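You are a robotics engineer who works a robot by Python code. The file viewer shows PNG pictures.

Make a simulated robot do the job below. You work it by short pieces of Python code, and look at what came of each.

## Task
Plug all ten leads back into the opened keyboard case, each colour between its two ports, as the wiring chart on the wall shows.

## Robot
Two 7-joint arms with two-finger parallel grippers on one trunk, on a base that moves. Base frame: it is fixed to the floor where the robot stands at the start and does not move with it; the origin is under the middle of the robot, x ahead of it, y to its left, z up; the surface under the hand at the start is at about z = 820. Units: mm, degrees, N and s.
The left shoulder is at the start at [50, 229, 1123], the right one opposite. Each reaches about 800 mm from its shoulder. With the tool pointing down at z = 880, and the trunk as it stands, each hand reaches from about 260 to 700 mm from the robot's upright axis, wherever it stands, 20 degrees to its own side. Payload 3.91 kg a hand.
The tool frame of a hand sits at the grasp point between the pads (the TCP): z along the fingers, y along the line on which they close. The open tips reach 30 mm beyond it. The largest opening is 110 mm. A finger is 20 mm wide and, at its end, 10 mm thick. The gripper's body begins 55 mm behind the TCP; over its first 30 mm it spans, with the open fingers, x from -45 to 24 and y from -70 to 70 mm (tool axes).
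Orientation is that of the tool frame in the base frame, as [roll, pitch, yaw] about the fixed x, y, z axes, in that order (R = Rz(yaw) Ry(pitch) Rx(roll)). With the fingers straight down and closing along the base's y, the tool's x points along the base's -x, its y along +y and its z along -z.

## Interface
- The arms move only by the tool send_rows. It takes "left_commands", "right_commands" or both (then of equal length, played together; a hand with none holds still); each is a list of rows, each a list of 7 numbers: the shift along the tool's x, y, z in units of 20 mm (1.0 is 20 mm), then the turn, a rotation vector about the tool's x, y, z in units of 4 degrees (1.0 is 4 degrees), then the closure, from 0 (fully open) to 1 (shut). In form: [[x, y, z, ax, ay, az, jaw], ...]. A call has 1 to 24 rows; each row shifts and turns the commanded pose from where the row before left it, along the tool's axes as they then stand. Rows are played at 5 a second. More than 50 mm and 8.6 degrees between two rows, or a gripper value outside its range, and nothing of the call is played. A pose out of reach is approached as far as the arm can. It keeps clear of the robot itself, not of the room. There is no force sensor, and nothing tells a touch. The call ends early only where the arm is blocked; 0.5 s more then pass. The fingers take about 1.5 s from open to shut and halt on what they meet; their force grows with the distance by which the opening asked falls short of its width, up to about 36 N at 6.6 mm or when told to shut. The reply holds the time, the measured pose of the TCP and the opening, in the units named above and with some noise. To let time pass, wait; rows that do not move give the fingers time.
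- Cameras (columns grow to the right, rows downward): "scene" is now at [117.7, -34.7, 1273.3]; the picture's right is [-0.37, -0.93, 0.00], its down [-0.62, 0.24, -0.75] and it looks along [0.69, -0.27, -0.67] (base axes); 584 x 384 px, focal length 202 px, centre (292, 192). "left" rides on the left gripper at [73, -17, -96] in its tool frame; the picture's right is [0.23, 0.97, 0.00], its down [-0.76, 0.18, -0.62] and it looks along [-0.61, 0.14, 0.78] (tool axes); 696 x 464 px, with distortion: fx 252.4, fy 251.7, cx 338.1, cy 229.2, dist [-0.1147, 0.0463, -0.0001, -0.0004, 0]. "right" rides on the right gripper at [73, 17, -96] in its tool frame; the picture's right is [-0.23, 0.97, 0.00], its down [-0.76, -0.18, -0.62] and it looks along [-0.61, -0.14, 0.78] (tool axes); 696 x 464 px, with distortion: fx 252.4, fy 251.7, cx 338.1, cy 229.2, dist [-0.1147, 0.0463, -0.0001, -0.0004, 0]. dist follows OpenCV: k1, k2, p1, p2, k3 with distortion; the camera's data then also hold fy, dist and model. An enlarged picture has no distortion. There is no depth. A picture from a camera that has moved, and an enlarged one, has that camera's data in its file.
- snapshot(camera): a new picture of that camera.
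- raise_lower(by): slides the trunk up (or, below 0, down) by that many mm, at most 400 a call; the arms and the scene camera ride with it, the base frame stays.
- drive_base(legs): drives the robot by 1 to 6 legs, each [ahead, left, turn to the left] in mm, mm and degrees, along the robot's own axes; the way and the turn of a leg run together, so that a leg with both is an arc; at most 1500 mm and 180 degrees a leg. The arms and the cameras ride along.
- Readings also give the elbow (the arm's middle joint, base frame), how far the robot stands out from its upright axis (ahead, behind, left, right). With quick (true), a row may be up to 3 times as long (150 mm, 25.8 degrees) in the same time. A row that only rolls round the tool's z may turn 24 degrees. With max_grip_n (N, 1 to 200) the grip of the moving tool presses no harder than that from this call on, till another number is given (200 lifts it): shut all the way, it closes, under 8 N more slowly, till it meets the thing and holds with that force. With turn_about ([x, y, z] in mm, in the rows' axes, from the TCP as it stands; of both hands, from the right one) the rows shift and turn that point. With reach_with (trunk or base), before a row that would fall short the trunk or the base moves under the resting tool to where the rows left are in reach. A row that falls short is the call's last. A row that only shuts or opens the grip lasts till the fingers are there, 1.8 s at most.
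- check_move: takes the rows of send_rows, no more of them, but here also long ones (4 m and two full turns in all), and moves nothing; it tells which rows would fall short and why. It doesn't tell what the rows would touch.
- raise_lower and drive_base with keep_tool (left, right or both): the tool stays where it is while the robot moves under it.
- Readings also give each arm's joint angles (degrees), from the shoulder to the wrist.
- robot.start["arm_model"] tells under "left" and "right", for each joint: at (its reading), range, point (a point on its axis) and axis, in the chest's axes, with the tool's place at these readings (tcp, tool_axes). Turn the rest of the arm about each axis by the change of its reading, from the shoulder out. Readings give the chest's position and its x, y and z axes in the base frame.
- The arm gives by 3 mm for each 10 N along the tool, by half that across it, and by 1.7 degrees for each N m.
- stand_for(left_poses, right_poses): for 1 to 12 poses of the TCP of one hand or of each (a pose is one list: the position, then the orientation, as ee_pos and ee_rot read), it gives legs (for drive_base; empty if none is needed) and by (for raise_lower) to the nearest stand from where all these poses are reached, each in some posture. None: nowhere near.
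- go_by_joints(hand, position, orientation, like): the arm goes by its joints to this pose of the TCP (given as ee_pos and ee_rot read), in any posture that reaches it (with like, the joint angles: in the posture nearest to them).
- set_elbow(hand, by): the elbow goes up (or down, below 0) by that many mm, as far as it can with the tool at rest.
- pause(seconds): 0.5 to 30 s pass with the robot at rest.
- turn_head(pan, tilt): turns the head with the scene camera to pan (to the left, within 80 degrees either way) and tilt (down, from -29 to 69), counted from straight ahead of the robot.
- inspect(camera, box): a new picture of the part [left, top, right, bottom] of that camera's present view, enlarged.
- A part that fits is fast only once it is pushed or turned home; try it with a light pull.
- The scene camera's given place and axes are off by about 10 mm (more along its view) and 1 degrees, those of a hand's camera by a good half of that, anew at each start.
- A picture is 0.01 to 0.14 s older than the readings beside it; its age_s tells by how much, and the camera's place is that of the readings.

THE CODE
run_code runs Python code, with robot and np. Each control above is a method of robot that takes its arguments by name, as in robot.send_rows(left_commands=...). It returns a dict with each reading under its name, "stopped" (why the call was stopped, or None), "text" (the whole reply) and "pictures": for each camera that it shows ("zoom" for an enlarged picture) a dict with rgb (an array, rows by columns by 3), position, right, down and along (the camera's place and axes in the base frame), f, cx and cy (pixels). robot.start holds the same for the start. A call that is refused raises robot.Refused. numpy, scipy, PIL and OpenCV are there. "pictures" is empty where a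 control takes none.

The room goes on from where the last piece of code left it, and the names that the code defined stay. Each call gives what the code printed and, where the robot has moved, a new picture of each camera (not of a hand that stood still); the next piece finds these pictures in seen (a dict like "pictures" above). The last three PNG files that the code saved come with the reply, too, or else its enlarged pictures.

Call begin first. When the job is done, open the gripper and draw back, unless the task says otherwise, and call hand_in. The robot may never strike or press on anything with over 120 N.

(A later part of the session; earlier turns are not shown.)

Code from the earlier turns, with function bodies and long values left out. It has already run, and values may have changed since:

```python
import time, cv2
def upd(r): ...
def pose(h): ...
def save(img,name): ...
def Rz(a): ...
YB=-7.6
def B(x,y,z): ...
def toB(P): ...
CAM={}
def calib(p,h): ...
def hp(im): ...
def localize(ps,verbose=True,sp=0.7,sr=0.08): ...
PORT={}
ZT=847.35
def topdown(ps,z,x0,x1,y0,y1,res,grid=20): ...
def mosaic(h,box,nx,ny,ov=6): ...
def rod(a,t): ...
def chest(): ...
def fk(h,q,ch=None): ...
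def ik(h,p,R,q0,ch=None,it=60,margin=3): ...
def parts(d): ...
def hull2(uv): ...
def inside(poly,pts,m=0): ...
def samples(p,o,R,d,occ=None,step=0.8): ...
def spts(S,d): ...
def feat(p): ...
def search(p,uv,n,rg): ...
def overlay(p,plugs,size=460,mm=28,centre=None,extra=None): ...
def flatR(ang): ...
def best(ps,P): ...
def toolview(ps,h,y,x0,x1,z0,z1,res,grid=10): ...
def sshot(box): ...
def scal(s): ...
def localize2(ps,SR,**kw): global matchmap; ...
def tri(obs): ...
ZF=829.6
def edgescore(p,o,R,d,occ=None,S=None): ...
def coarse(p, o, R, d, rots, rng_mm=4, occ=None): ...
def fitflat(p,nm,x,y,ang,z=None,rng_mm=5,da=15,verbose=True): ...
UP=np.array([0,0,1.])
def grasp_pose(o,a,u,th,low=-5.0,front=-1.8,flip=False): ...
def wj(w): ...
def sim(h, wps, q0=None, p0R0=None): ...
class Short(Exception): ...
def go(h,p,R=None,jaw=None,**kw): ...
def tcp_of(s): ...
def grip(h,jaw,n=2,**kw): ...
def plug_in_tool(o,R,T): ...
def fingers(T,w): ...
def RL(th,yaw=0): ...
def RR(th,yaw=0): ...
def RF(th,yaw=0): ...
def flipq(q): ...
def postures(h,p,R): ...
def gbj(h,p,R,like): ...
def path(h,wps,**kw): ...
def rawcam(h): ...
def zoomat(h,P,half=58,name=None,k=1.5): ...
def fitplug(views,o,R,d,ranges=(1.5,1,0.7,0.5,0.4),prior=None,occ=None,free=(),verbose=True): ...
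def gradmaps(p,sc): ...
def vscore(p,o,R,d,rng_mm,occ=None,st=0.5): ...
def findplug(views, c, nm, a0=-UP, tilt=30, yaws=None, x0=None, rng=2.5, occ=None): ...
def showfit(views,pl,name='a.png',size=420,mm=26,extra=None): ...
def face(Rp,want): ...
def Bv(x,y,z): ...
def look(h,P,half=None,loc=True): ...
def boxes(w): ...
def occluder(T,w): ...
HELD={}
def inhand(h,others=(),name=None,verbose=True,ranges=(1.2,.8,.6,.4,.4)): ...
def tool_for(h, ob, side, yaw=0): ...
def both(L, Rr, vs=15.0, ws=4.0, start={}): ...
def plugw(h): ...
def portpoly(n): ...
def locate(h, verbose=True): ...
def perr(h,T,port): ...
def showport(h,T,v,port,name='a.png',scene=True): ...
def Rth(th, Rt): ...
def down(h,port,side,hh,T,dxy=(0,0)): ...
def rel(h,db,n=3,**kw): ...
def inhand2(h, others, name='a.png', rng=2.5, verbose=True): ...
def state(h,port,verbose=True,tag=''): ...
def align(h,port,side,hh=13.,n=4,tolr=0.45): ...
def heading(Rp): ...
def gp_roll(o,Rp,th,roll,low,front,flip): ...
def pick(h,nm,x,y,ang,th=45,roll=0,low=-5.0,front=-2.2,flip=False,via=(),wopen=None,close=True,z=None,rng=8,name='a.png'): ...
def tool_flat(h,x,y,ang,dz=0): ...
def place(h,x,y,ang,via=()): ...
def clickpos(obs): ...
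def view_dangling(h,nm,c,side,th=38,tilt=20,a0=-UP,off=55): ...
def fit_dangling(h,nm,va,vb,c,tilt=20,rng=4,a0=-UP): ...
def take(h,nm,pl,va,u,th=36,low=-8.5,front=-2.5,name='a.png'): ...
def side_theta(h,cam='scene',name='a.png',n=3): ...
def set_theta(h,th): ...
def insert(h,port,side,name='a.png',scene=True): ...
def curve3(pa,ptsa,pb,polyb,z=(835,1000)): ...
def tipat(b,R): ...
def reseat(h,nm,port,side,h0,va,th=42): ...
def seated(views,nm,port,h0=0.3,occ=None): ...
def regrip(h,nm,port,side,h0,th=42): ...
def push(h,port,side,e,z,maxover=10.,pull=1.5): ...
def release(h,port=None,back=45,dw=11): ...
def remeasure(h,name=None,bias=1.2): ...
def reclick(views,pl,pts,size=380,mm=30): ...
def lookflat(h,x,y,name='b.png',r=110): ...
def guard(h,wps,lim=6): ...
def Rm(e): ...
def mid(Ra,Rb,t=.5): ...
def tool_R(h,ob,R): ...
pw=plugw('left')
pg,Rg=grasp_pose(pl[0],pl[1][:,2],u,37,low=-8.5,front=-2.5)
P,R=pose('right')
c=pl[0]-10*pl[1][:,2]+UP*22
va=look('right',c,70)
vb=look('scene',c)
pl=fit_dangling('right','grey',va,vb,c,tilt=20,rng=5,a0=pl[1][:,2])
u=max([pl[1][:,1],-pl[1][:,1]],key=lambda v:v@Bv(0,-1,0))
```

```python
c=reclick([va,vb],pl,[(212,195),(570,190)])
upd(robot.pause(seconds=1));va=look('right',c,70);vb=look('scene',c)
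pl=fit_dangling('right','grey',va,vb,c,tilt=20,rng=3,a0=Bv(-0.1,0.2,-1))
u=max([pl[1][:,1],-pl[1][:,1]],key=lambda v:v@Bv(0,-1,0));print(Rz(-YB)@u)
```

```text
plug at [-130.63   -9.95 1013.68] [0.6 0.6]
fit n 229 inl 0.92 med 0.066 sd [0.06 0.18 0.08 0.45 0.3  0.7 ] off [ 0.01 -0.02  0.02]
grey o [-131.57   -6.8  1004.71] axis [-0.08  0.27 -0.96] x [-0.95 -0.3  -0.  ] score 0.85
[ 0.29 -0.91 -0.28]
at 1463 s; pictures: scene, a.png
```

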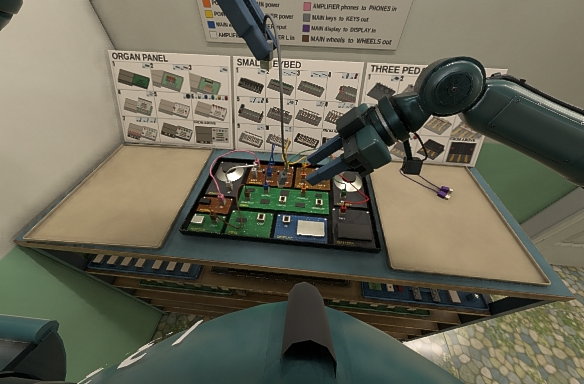

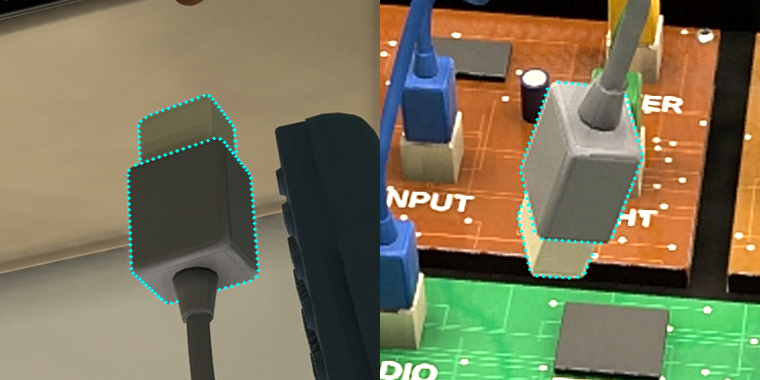

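```python
pg,Rg=grasp_pose(pl[0],pl[1][:,2],u,37,low=-8.5,front=-2.5)
print(guard('right',[(pg+u*30,Rg),(pg,Rg)]))
take('right','grey',pl,va,u,37)
p=PORT['grey1'];side=(-1,0)
L=[tool_R('left',(-100,50,1080),RL(37,25)),tool_R('left',(-85,30,980),RL(37,65)),tool_for('left',(-60,p['y'],ZT+60),side),tool_for('left',(p['x'],p['y'],ZT+24),side)]
Rr=[tool_R('right',(-115,-70,1000),RR(45,10)),tool_R('right',(-80,-110,1000),RR(40,5)),tool_R('right',(-60,-105,990),RR(37,5)),tool_R('right',(-50,-105,975),RR(37,5))]
for s_ in sim('left',L+[tool_for('left',(p['x'],p['y'],ZT-9),side)]):print('L',s_)
for s_ in sim('right',Rr):print('R',s_)
print([toB(x[0]+x[1]@CAM['right'][0]) for x in Rr])
```

```text
[(array([ 74.,  37., -70., 103., 119., -65., -49.]), 0, array([-221., -456., 1070.])), (array([ 76.,  34., -71., 104., 117., -63., -45.]), 0, array([-209., -439., 1075.]))]
moved [-2.24 -0.3   1.28] score 0.85 inl 1.00
moved [ 0.21 -0.5  -0.75] score 0.84 inl 1.00
expected [ 6.04 -0.08 35.21]
right width 15.7
fit n 106 inl 0.91 med 0.049 sd [0.06 0.49 0.12 0.82 0.31 0.54] off []
right in hand [ 6.04 -0.18 35.24] tip [12.07 -0.22 43.46] theta 36.3 n [-0.    1.    0.01] loc [None]
theta used 35.9
L (array([ 99.,  55., -75., 118., 105., -70.,   1.]), 0, array([-289.,  418., 1168.]))
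L (array([ 96.,  45., -90., 131.,  63., -73.,  65.]), 0, array([-247.,  382., 1157.]))
L (array([ 88.,  28., -97., 120.,  48., -87.,  95.]), 0, array([-194.,  303., 1122.]))
L (array([  85.,   27., -100.,  115.,   44.,  -82.,   94.]), 0, array([-194.,  300., 1104.]))
L (array([  82.,   27., -102.,  113.,   39.,  -80.,   96.]), 0, array([-195.,  296., 1087.]))
R (array([ 79.,  42., -70., 108., 112., -67., -38.]), 0, array([-232., -477., 1091.]))
R (array([ 81.,  44., -71., 104., 111., -72., -38.]), 0, array([-238., -487., 1104.]))
R (array([ 82.,  40., -72.,  98., 109., -74., -39.]), 0, array([-224., -470., 1106.]))
R (array([ 81.,  40., -73.,  96., 108., -73., -41.]), 0, array([-222., -466., 1099.]))
[array([-111.29, -208.91, 1048.87]), array([ -88.83, -243.94, 1060.67]), array([ -69.12, -235.6 , 1057.53]), array([ -59.12, -235.6 , 1042.53])]
at 1469 s; pictures: scene, right, a.png
```

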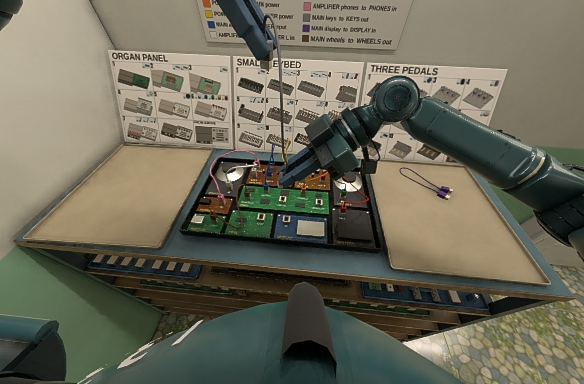

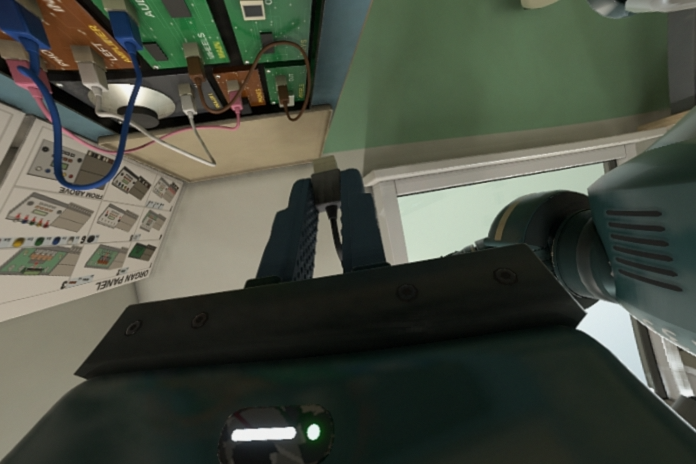

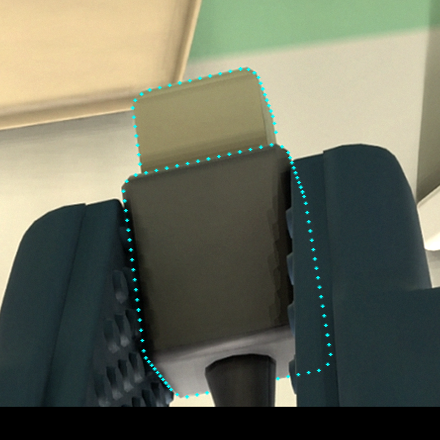

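```python
both(L[:2],Rr[:2],vs=12,ws=4);upd(robot.pause(seconds=0.5))
a=zoomat('scene',B(-80,-30,1000),110)['rgb']
both(L[2:],Rr[2:],vs=10,ws=4);upd(robot.pause(seconds=1))
b=zoomat('right',B(-60,0,910),160)['rgb'];save(np.hstack([a,cv2.resize(b,(576,384))]),'b.png')
ot,Rt=inhand2('left',['right']);print(HELD['left']['o']);state('left','grey1',tag='hover');None
```

```text
left [ -97.79   34.27 1011.3 ] err [-0.34 -1.84  0.62] q [ 96  45 -88 130  64 -74  64]
right [ -77.   -129.12 1030.3 ] err [ 1.61 -1.16 -0.58] q [ 81  44 -70 103 111 -73 -38]
left [-55.68   4.48 901.6 ] err [-0.62  0.38 -0.55] q [ 84  28 -98 116  44 -84  94]
right [ -48.93 -120.23 1006.2 ] err [-0.18  1.09 -0.58] q [ 81  39 -72  96 108 -74 -40]
fit n 101 inl 0.91 med 0.075 sd [0.54 0.06 0.29 0.28 0.87 0.48] off []
left in hand [ 7.68 -0.32 32.49] tip [14.   -0.26 40.49] theta 38.3 n [ 0. -1.  0.] loc [0.15]
depth shift 0.0 per view [0.] [0.98] loc [0.15, 0.15]
fit n 147 inl 0.94 med 0.059 sd [0.16 0.06 0.11 0.28 0.32 0.45] off [-0.01 -0.01 -0.01]
left 2-view in hand [ 7.57 -0.25 32.78] theta 38.6
[ 7.39 -0.27 32.85]
  hover tip (-1.28 0.66) h 24.28 tilt (0.1 0.0)
at 1479 s; pictures: scene, right, left, b.png, a.png
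```

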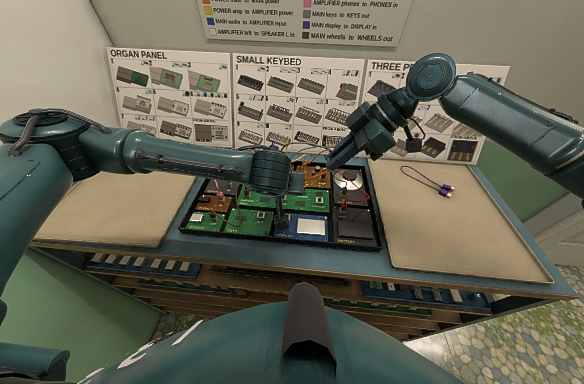

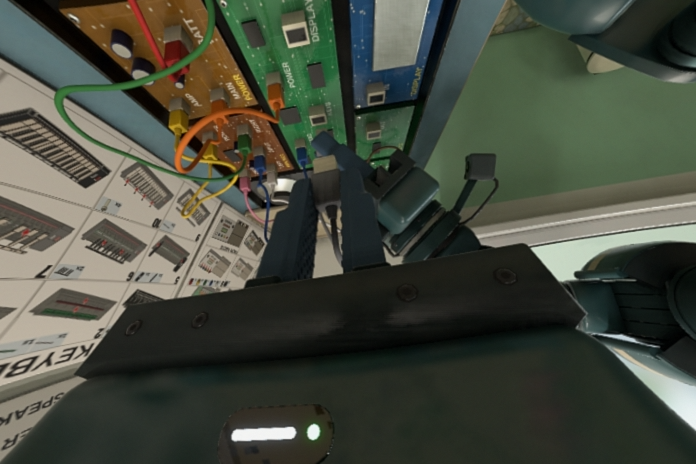

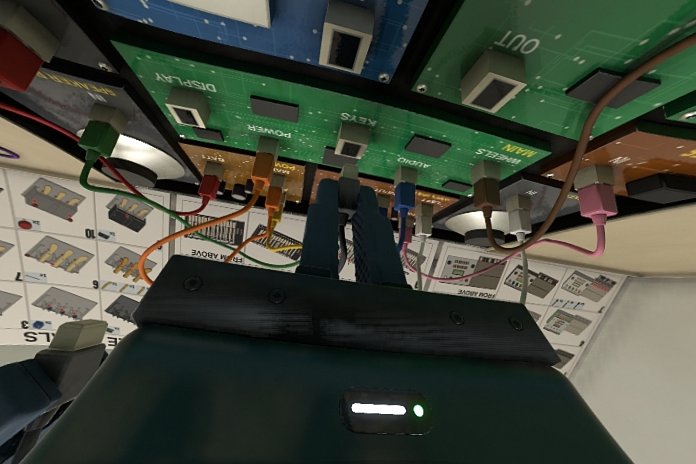

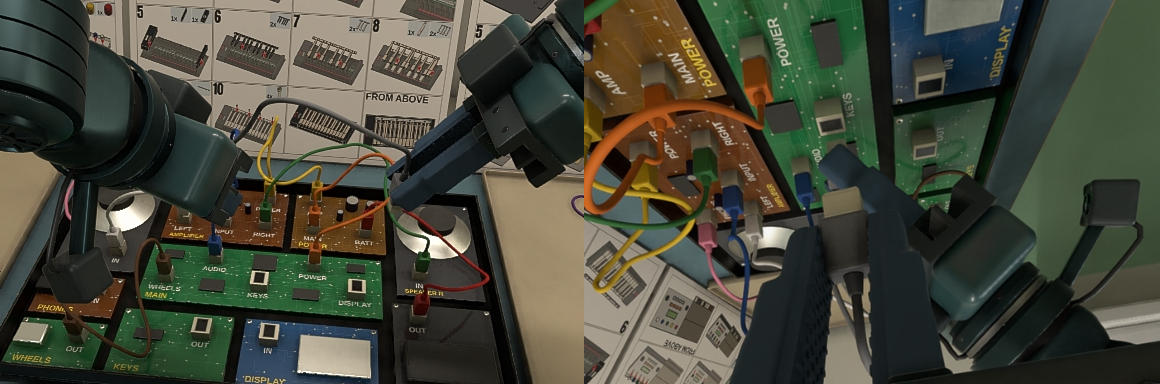

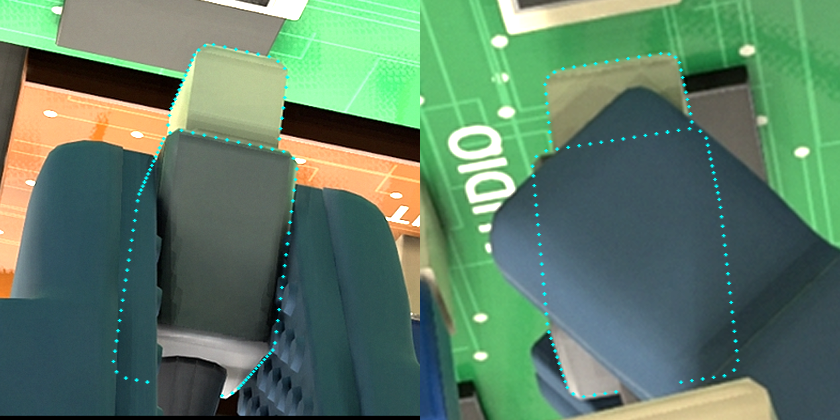

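```python
HELD['left'].update(o=ot,R=Rth(38.2,Rt))
insert('left','grey1',(-1,0),scene=False)
```

```text
align tip (-1.80 0.66) h 24.20 tilt (-1.6 -0.0)
  align tip (-0.77 -0.40) h 12.70 tilt (-0.3 0.1)
  align tip (0.59 0.77) h 13.74 tilt (-0.3 0.1)
  align tip (0.68 -0.20) h 11.64 tilt (-0.3 0.1)
  align tip (-0.29 0.24) h 13.00 tilt (-0.3 0.1)
  enter tip (-0.03 0.07) h 7.42 tilt (-0.1 0.1)
  push cmd 3.0 tip (0.10 0.07) h 5.94 tilt (0.0 0.2)
  push cmd 0.0 tip (0.32 0.05) h 4.43 tilt (0.1 0.2)
  push cmd -3.0 tip (0.34 0.05) h 0.90 tilt (0.1 0.2)
  push cmd -4.5 tip (0.35 0.05) h 0.65 tilt (0.1 0.2)
  push cmd -6.0 tip (0.35 0.05) h -0.04 tilt (0.2 0.1)
  push cmd -7.5 tip (0.36 0.04) h -0.10 tilt (0.1 0.2)
  push cmd -9.0 tip (0.39 0.03) h -0.14 tilt (0.2 0.2)
  pull tip (0.31 0.07) h -0.11 tilt (-0.3 0.1)
at 1499 s; pictures: scene, left, a.png
```

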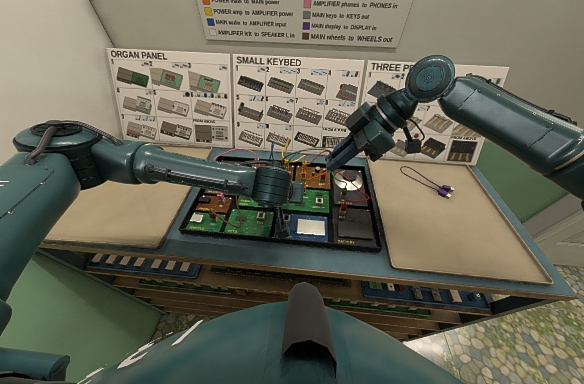

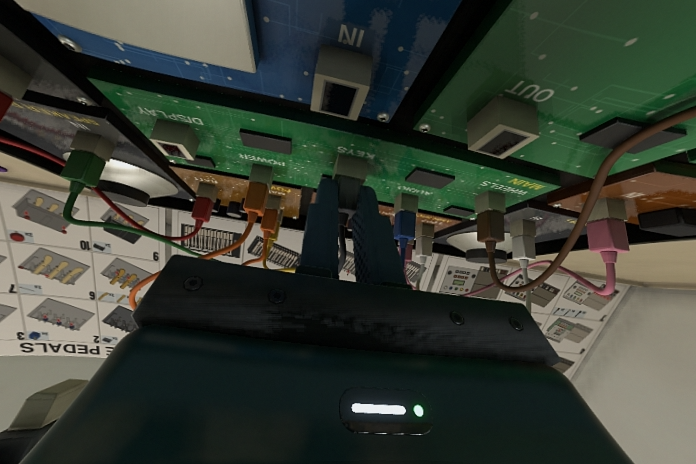

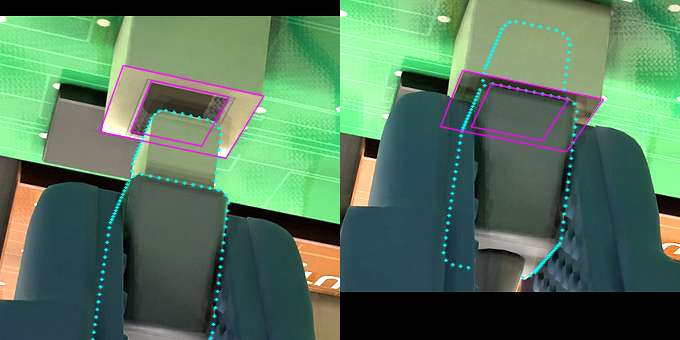

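```python
release('left','grey1')
P,R=pose('left')
w=[(B(-130,20,1010),R),(B(-125,130,1050),RL(38,45)),(B(-115,220,1030),RL(38,0))]
print(guard('left',w));path('left',w,vs=16,ws=6)
v=zoomat('scene',B(-60,-20,920),85,'b.png',1)
```

```text
left width 23.1
jump on release [-0.02 -0.03  0.  ]
grey1 shoulder [ 0.02 -0.    0.21] tilt [-0.18  0.3 ] inl 0.95
[(array([ 94.,  31., -86., 133.,  59., -99.,  99.]), 0, array([-201.,  316., 1147.])), (array([ 94.,  72., -77., 133.,  91., -65.,  18.]), 0, array([-363.,  463., 1138.])), (array([ 87.,  75., -77., 106., 125., -80., -59.]), 0, array([-380.,  469., 1125.]))]
left [-114.27  217.5  1031.2 ] err [ 0.73 -2.5   1.2 ] 0.2 w 23.1 q [ 82  75 -72 106 123 -80 -59]
at 1508 s; pictures: scene, left, s.png, b.png
```

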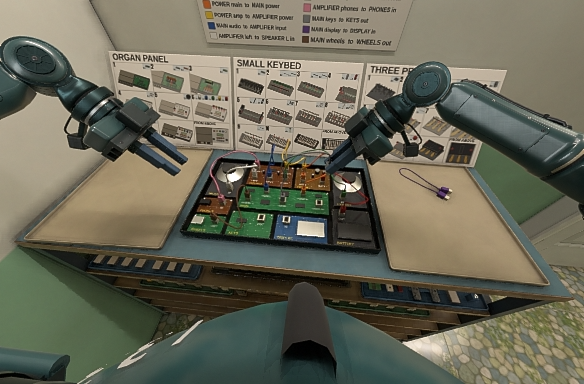

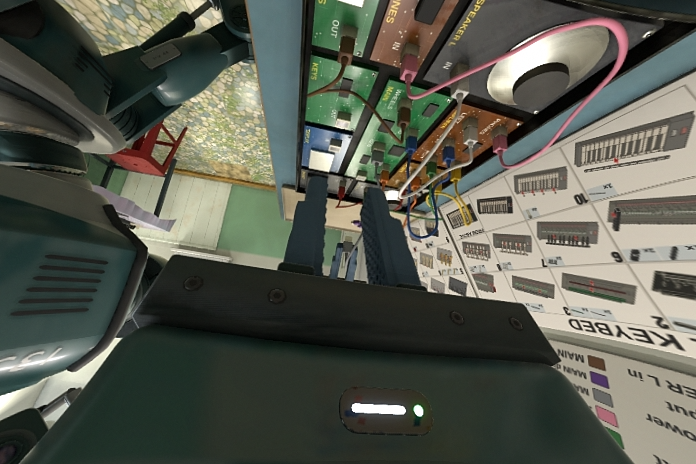

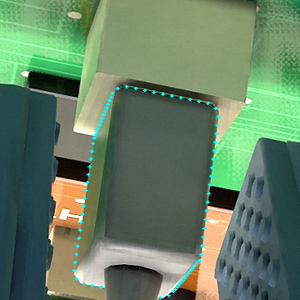

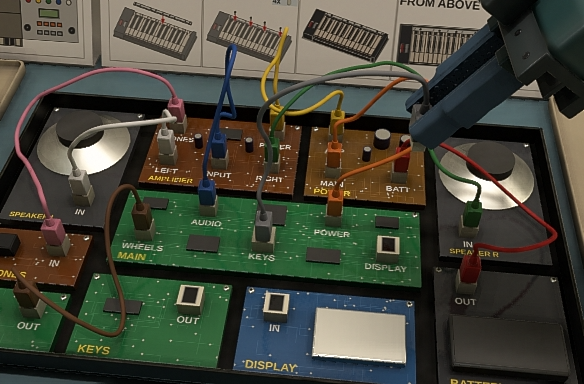

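```python
p=PORT['grey2'];side=(0,-1)
w=[tool_for('right',(-130,-60,960),side),tool_for('right',(-130,20,935),side),tool_for('right',(p['x']-5,p['y'],ZT+55),side),tool_for('right',(p['x'],p['y'],ZT+24),side)]
for s_ in guard('right',w+[tool_for('right',(p['x'],p['y'],ZT-9),side)]):print('R',s_)
path('right',w[:2],vs=10,ws=4);upd(robot.pause(seconds=0.5))
a=zoomat('scene',B(-80,20,910),75)['rgb']
path('right',w[2:],vs=8,ws=4);upd(robot.pause(seconds=1))
b=zoomat('scene',B(-80,20,910),75)['rgb'];save(np.hstack([a,b]),'b.png')
ot,Rt=inhand2('right',['scene','left']);print(HELD['right']['o']);state('right','grey2',tag='hover');None
```

```text
R (array([ 80.,  40., -77., 116.,  96., -65., -16.]), 0, array([-224., -469., 1098.]))
R (array([ 80.,  26., -81., 109.,  88., -61.,  -8.]), 0, array([-187., -400., 1088.]))
R (array([ 77.,  20., -84., 101.,  85., -59., -11.]), 0, array([-179., -368., 1071.]))
R (array([ 74.,  19., -86.,  99.,  83., -56., -13.]), 0, array([-183., -367., 1056.]))
R (array([ 71.,  19., -88.,  97.,  81., -53., -15.]), 0, array([-187., -365., 1040.]))
right [-129.94    5.26  966.1 ] err [ 0.21  0.99 -1.  ] 0.2 w 15.7 q [ 81  26 -80 109  88 -62  -8]
right [-107.53   36.9   903.8 ] err [-0.13  1.09  0.35] 0.2 w 15.7 q [ 75  19 -84  99  83 -58 -13]
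fit n 105 inl 0.94 med 0.034 sd [0.13 0.39 0.24 0.69 0.3  0.53] off []
right in hand [ 6.23 -0.09 34.86] tip [12.33 -0.12 43.04] theta 36.7 n [-0.    1.    0.01] loc [0.15]
depth shift 0.0 per view [0. 0.] [0.83 0.78] loc [0.15, 0.15, 0.15]
fit n 206 inl 0.96 med 0.090 sd [0.07 0.18 0.1  0.69 0.29 0.5 ] off [ 0.   -0.01 -0.    0.07 -0.   -0.  ]
right 2-view in hand [ 6.02 -0.17 35.28] theta 36.4
[ 6.05 -0.18 35.23]
  hover tip (0.08 0.32) h 25.12 tilt (0.2 0.1)
at 1516 s; pictures: scene, right, b.png, a.png
```

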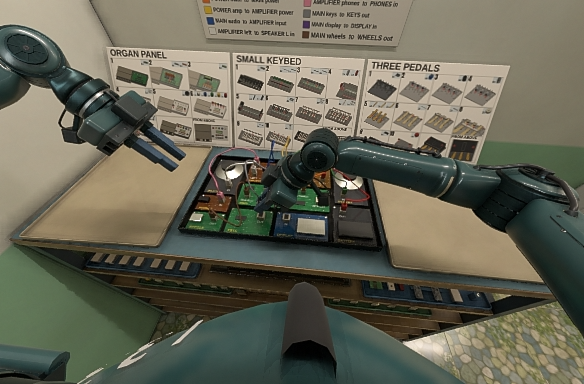

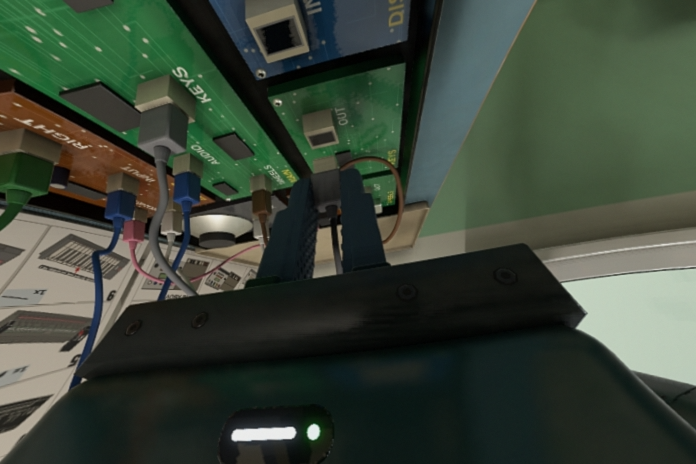

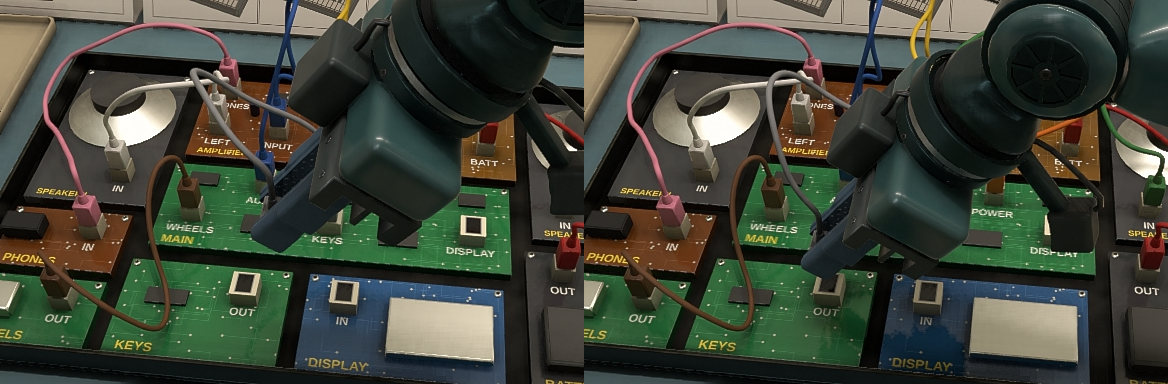

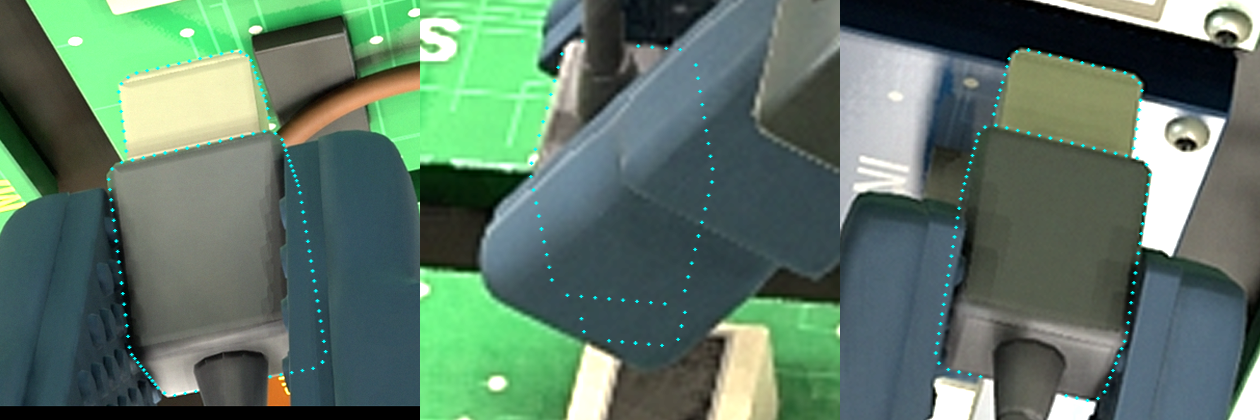

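```python
HELD['right'].update(o=ot,R=Rth(36.1,Rt))
insert('right','grey2',(0,-1),scene=False)
```

```text
align tip (0.06 0.34) h 25.08 tilt (0.2 -0.1)
  align tip (-0.06 -0.47) h 11.77 tilt (0.2 -0.1)
  align tip (-0.18 0.59) h 13.06 tilt (0.2 -0.1)
  align tip (-0.08 -0.54) h 12.95 tilt (0.2 -0.1)
  align tip (-0.23 0.62) h 14.01 tilt (0.2 -0.1)
  enter tip (0.22 0.18) h 7.61 tilt (0.3 0.1)
  push cmd 3.0 tip (0.19 0.19) h 5.92 tilt (0.3 0.2)
  push cmd 0.0 tip (0.22 0.22) h 4.61 tilt (0.4 0.4)
  push cmd -3.0 tip (0.25 0.23) h 1.01 tilt (0.4 0.2)
  push cmd -4.5 tip (0.25 0.22) h 0.10 tilt (0.4 0.4)
  push cmd -6.0 tip (0.27 0.24) h -0.10 tilt (0.4 0.3)
  push cmd -7.5 tip (0.27 0.25) h -0.12 tilt (0.4 0.4)
  push cmd -9.0 tip (0.28 0.29) h -0.17 tilt (0.3 0.4)
  pull tip (0.27 0.17) h -0.13 tilt (0.2 0.1)
at 1536 s; pictures: scene, right, a.png
```

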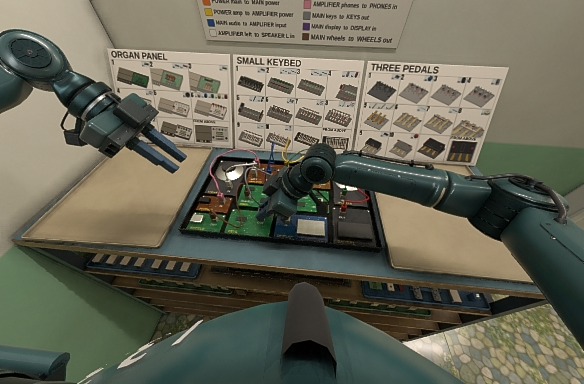

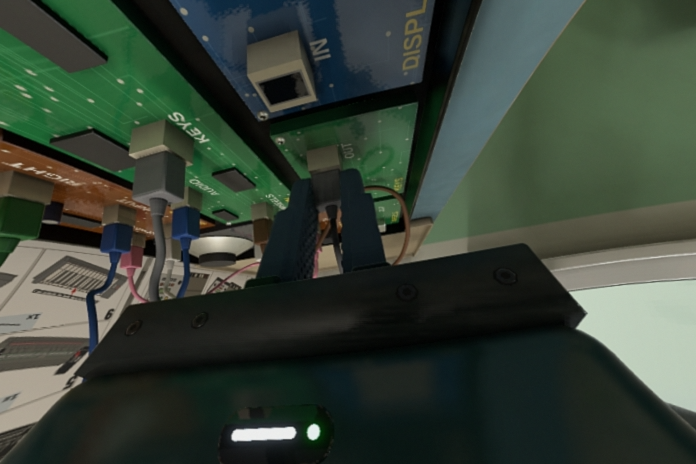

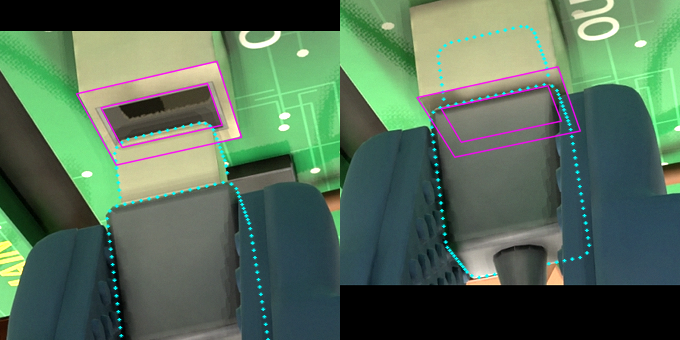

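```python
release('right','grey2')
P,R=pose('right')
w=[(B(-115,-80,1000),R),(B(-90,-260,1040),RR(20,0)),(B(30,-440,950),RF(0,50))]
for s_ in guard('right',w):print('R',s_)
path('right',[(a,b,wj(50)) for a,b in w],vs=20,ws=6);upd(robot.pause(seconds=0.5))
v=zoomat('scene',B(-30,20,870),90,'a.png',1)
s=zoomat('right',B(60,-460,ZF),150,'s.png',1)
save(topdown([zoomat('scene',B(80,-440,830),45),s],830,-10,170,-530,-350,0.3),'b.png')
```

```text
right width 27.7
jump on release [ 0.11 -0.81 -0.71]
grey2 shoulder [ 0.09 -0.03  0.22] tilt [-0.51  0.26] inl 0.99
R (array([ 82.,  40., -76., 113.,  99., -67., -18.]), 0, array([-222., -467., 1098.]))
R (array([ 90.,  57., -74., 107., 108., -90., -37.]), 0, array([-287., -535., 1134.]))
R (array([ 88.,  51., -85.,  69.,  88., -93., -32.]), 0, array([-261., -513., 1123.]))
right [  28.36 -441.63  948.2 ] err [-1.64 -1.63 -1.8 ] 0.5 w 49.6 q [ 87  51 -82  68  86 -94 -33]
at 1547 s; pictures: scene, right, a.png, s.png, b.png
```

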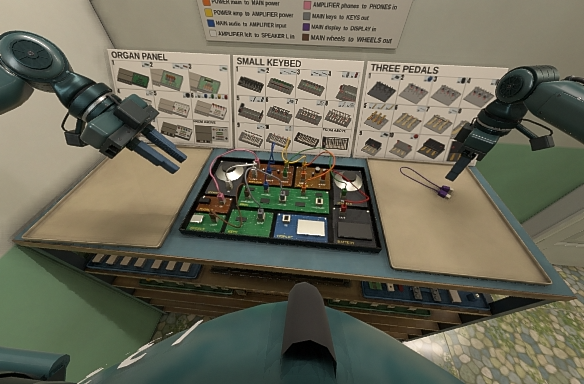

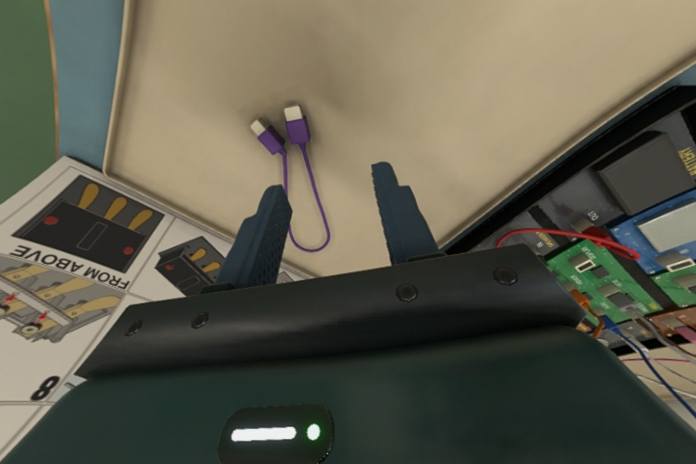

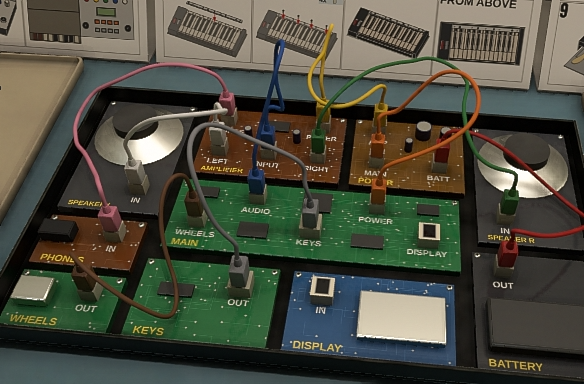

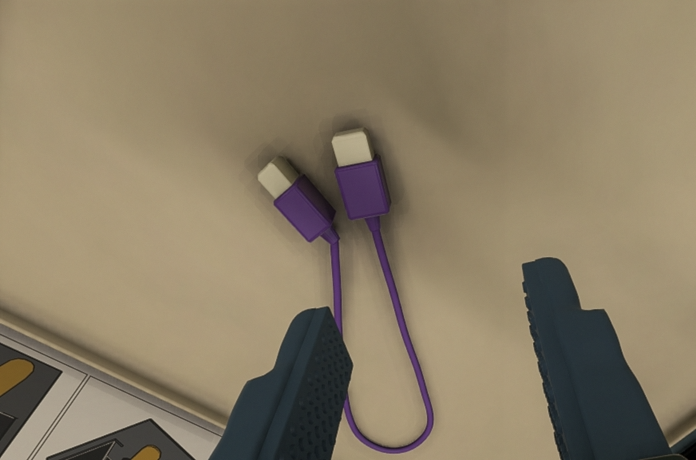

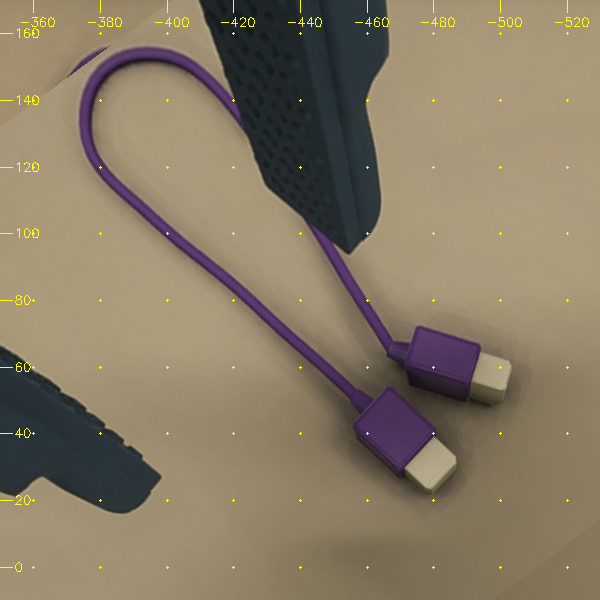

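```python
Rg=RF(0,-131.6+180)
go('right',B(79,-426,878),Rg,jaw=wj(14),vs=12);upd(robot.pause(seconds=0.7))
s2=zoomat('right',B(79,-426,827),70,'s.png',1)
T=tcp_of(s2)
im=topdown(s2,827,50,110,-460,-395,0.13,grid=10)
save(im,'b.png');print(toB(T[0]))
v=zoomat('scene',B(70,-440,830),25,'a.png',1)
```

```text
right [  81.75 -424.42  877.9 ] err [ 2.75  1.58 -0.1 ] 0.2 w 13.8 q [ 81  38 -83  47  84 -86 -39]
[  81.58 -424.93  878.72]
at 1550 s; pictures: scene, right, s.png, b.png, a.png
```

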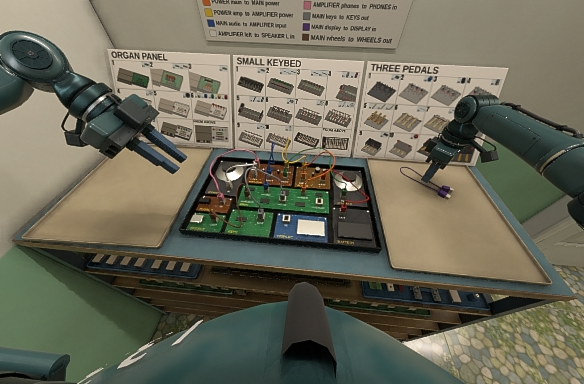

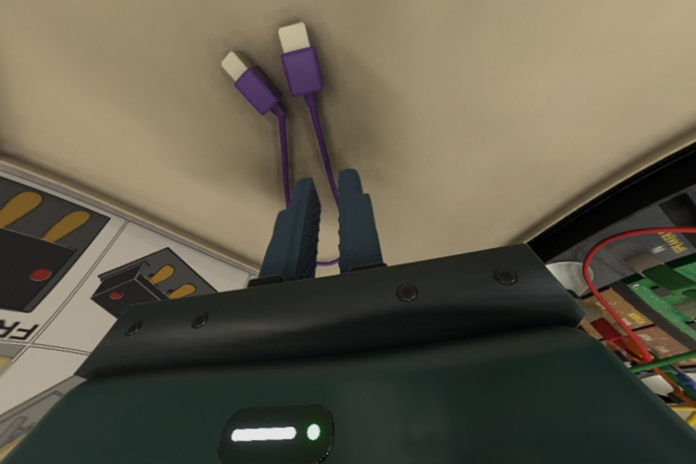

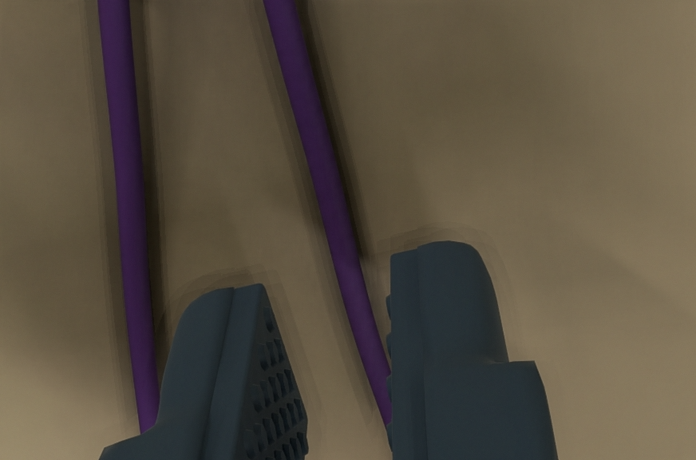

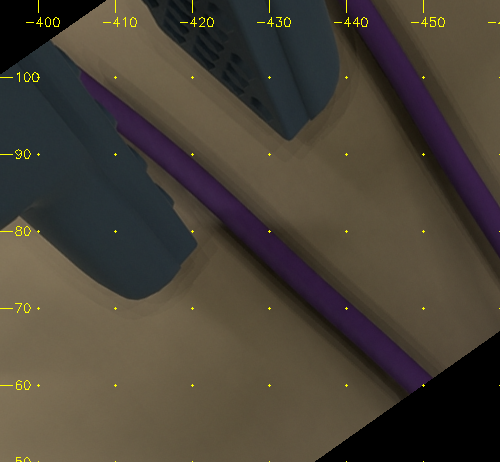

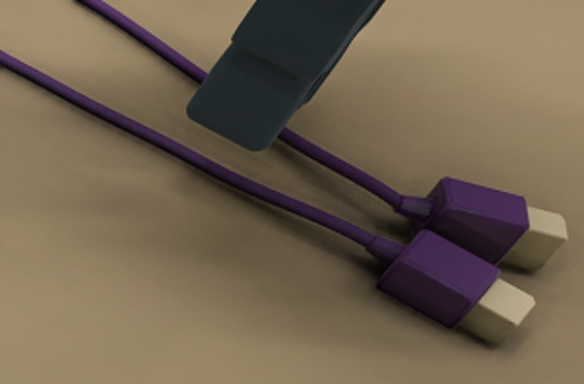

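```python
path('right',[(B(80,-427,853.8),Rg,None,6)],vs=5,start=T);upd(robot.pause(seconds=0.5))
a=zoomat('right',B(80,-427,827),70)['rgb']
grip('right',1.0)
P,R=pose('right');go('right',P+Bv(-10,8,30),R,vs=5);upd(robot.pause(seconds=0.5))
b=zoomat('scene',B(60,-440,845),35)['rgb'];save(np.hstack([cv2.resize(a,(576,384)),b]),'b.png')
```

```text
right [  80.18 -427.05  853.6 ] err [ 0.18 -0.05 -0.2 ] 0.2 w 13.8 q [ 81  37 -88  46  87 -83 -39]
right width 1.9
right [  70.42 -418.16  883.9 ] err [0.38 2.12 0.1 ] 0.1 w 1.9 q [ 83  41 -87  54  86 -86 -35]
at 1555 s; pictures: scene, right, b.png
```

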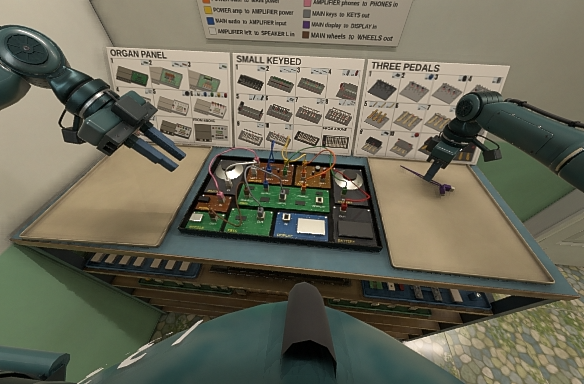

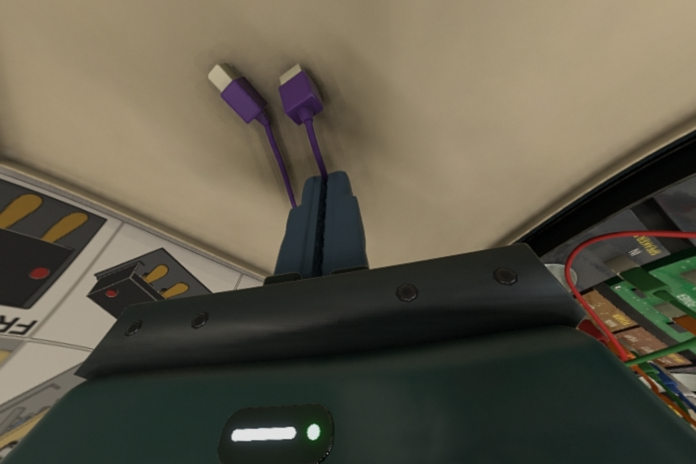

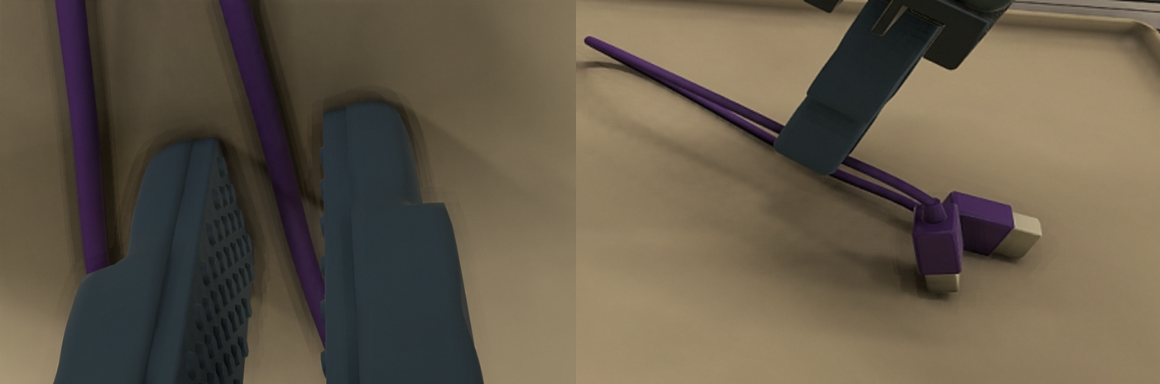

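```python
P,R=pose('right')
w=[(B(55,-420,980),R),(B(20,-420,1090),RR(10,-25)),(B(-50,-400,1160),RR(20,-15))]
for s_ in guard('right',w):print('R',s_)
path('right',w,vs=9,ws=4);upd(robot.pause(seconds=1))
v=zoomat('scene',B(-40,-390,1020),110,'b.png',1)
```

```text
R (array([ 93.,  44., -85.,  60.,  88., -97., -32.]), 0, array([-236., -485., 1135.]))
R (array([ 101.,   51.,  -78.,   67.,   96., -105.,  -46.]), 0, array([-267., -512., 1167.]))
R (array([ 105.,   60.,  -71.,   80.,  109., -110.,  -45.]), 0, array([-306., -541., 1174.]))
right [ -51.43 -403.14 1157.  ] err [-1.43 -3.14 -3.  ] 0.5 w 1.9 q [ 103   61  -69   81  109 -109  -45]
at 1565 s; pictures: scene, right, b.png
```

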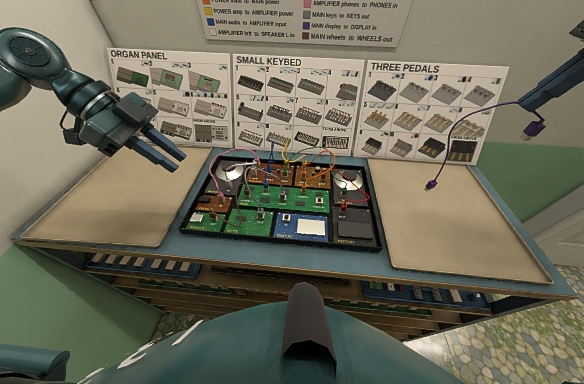

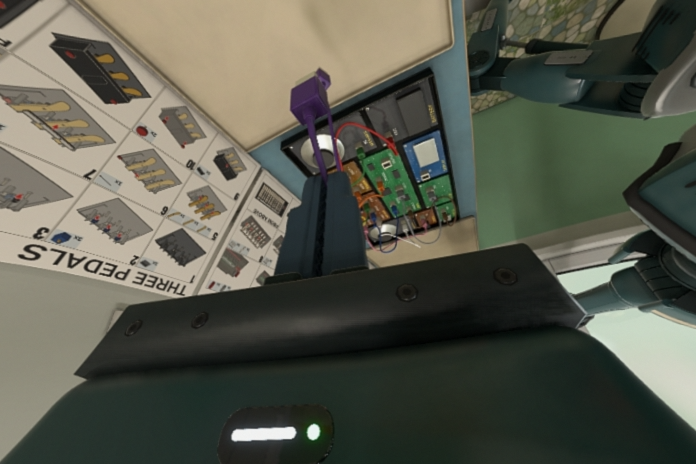

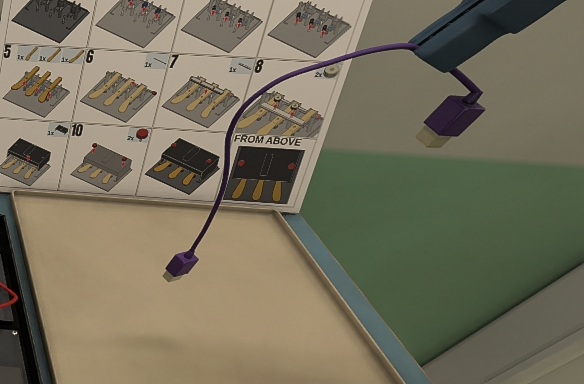

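```python
w=[(B(-120,-330,1200),RR(22,-5)),(B(-125,-110,1205),RR(22,0))]
print(guard('right',w));path('right',w,vs=12,ws=4)
wl=[(B(-125,110,1040),RL(38,0))]
print(guard('left',wl))
path('left',[(a,b,wj(48)) for a,b in wl],vs=15);upd(robot.pause(seconds=1.5))
v1=zoomat('scene',B(-120,-30,970),60,'b.png',1)
```

```text
[(array([ 107.,   60.,  -65.,   95.,  121., -111.,  -34.]), 0, array([-309., -544., 1185.])), (array([110.,  31., -69.,  95., 119., -97., -14.]), 0, array([-214., -426., 1230.]))]
right [-125.22 -110.23 1206.6 ] err [-0.22 -0.23  1.6 ] 0.3 w 1.9 q [110  30 -68  94 119 -98 -14]
[(array([ 87.,  64., -74., 115., 118., -72., -40.]), 0, array([-323.,  444., 1126.]))]
left [-125.46  110.07 1040.9 ] err [-0.46  0.07  0.9 ] 0.1 w 48.3 q [ 85  63 -72 115 117 -73 -39]
at 1576 s; pictures: scene, right, left, b.png
```

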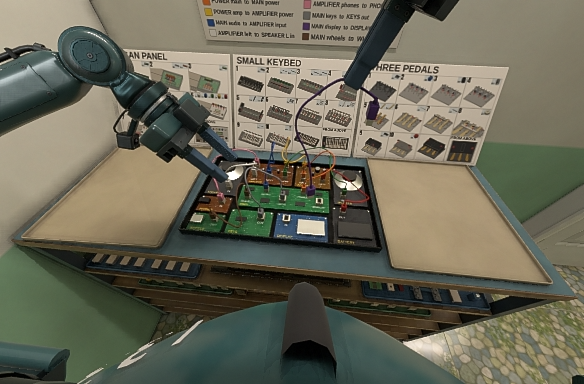

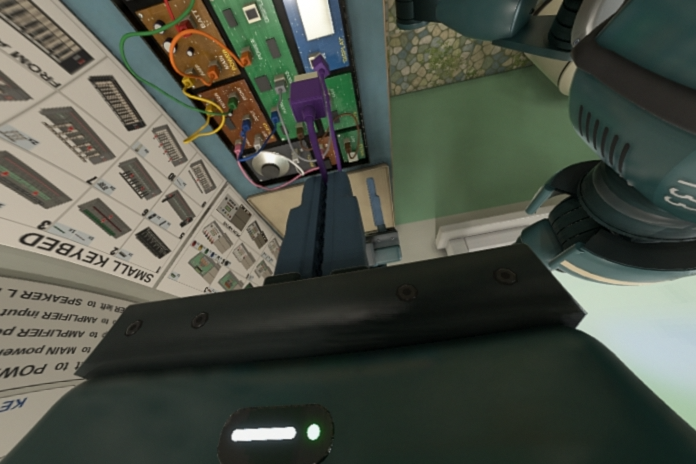

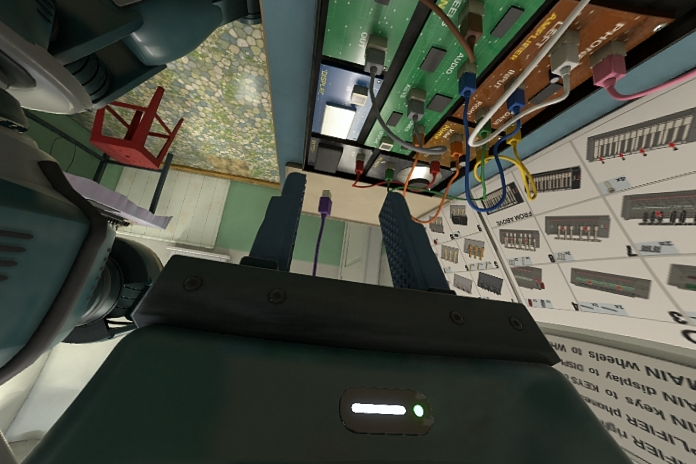

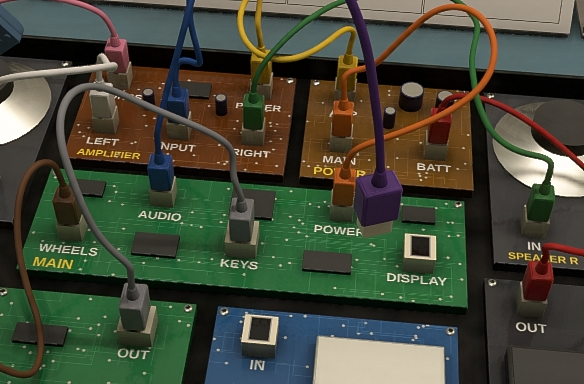

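```python
c=clickpos([(v1,378,198),(calib(seen['left'],'left'),325,205)])
va,vb=view_dangling('left','purple',c,(0,1),th=42)
pl=fit_dangling('left','purple',va,vb,c,tilt=20,rng=4)
v=zoomat('scene',B(-130,-50,1060),100,'b.png',1)
```

```text
plug at [-122.78  -66.08  971.53] [1.2 1.2]
left [-123.21    6.26 1006.8 ] err [-0.43 -1.14 -0.18] 0.3 w 45.0 q [ 81  49 -76 116 106 -61 -28]
fit n 200 inl 0.87 med 0.076 sd [0.04 0.21 0.09 0.59 0.26 0.4 ] off [-0.06  0.04 -0.06]
purple o [-123.38  -65.32  964.06] axis [-0.01  0.01 -1.  ] x [ 0.34 -0.94 -0.01] score 0.94
at 1579 s; pictures: scene, left, a.png, b.png
```

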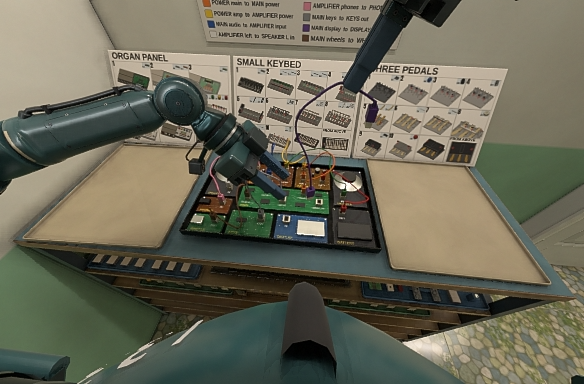

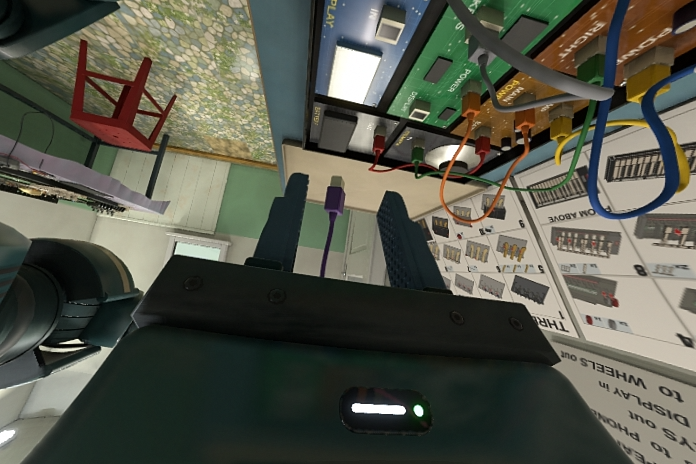

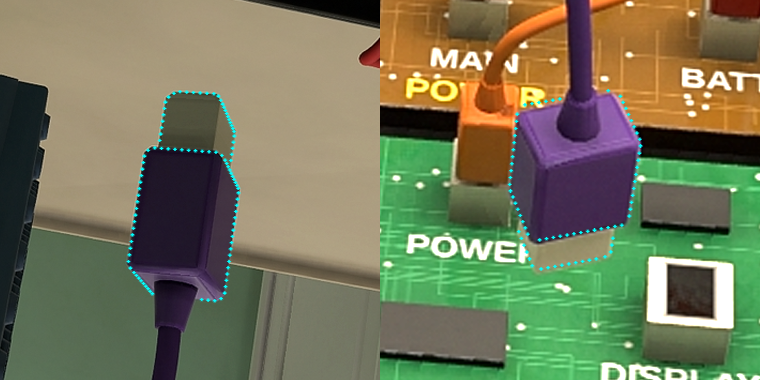

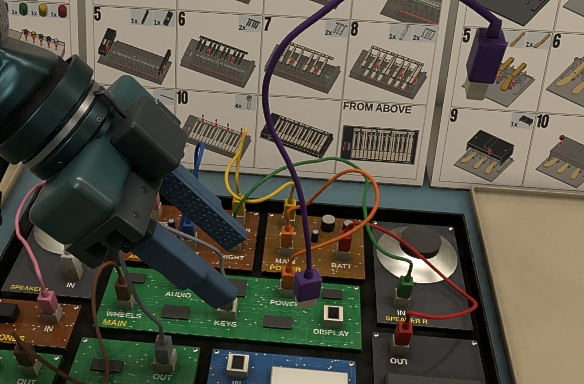

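```python
u=-pl[1][:,0];print(Rz(-YB)@u)
pg,Rg=grasp_pose(pl[0],pl[1][:,2],u,44,low=-10,front=-2.5)
print(guard('left',[(pg+u*30,Rg),(pg,Rg)]))
take('left','purple',pl,va,u,44,low=-8)
```

```text
[-0.34  0.94  0.01]
[(array([ 84.,  48., -84., 128.,  80., -51.,  12.]), 0, array([-257.,  393., 1112.])), (array([ 85.,  42., -84., 125.,  78., -52.,  15.]), 0, array([-234.,  367., 1111.]))]
moved [ 0.09  0.23 -1.59] score 0.85 inl 1.00
moved [-0.76 -0.86  0.19] score 0.83 inl 1.00
expected [ 8.31 -0.37 34.41]
left width 11.1
fit n 101 inl 0.97 med 0.046 sd [0.18 0.48 0.2  0.75 0.35 0.46] off []
left in hand [ 8.43 -0.23 34.41] tip [15.51 -0.15 41.75] theta 44.0 n [ 0.   -1.    0.01] loc [None]
theta used 43.3
at 1585 s; pictures: scene, left, a.png
```

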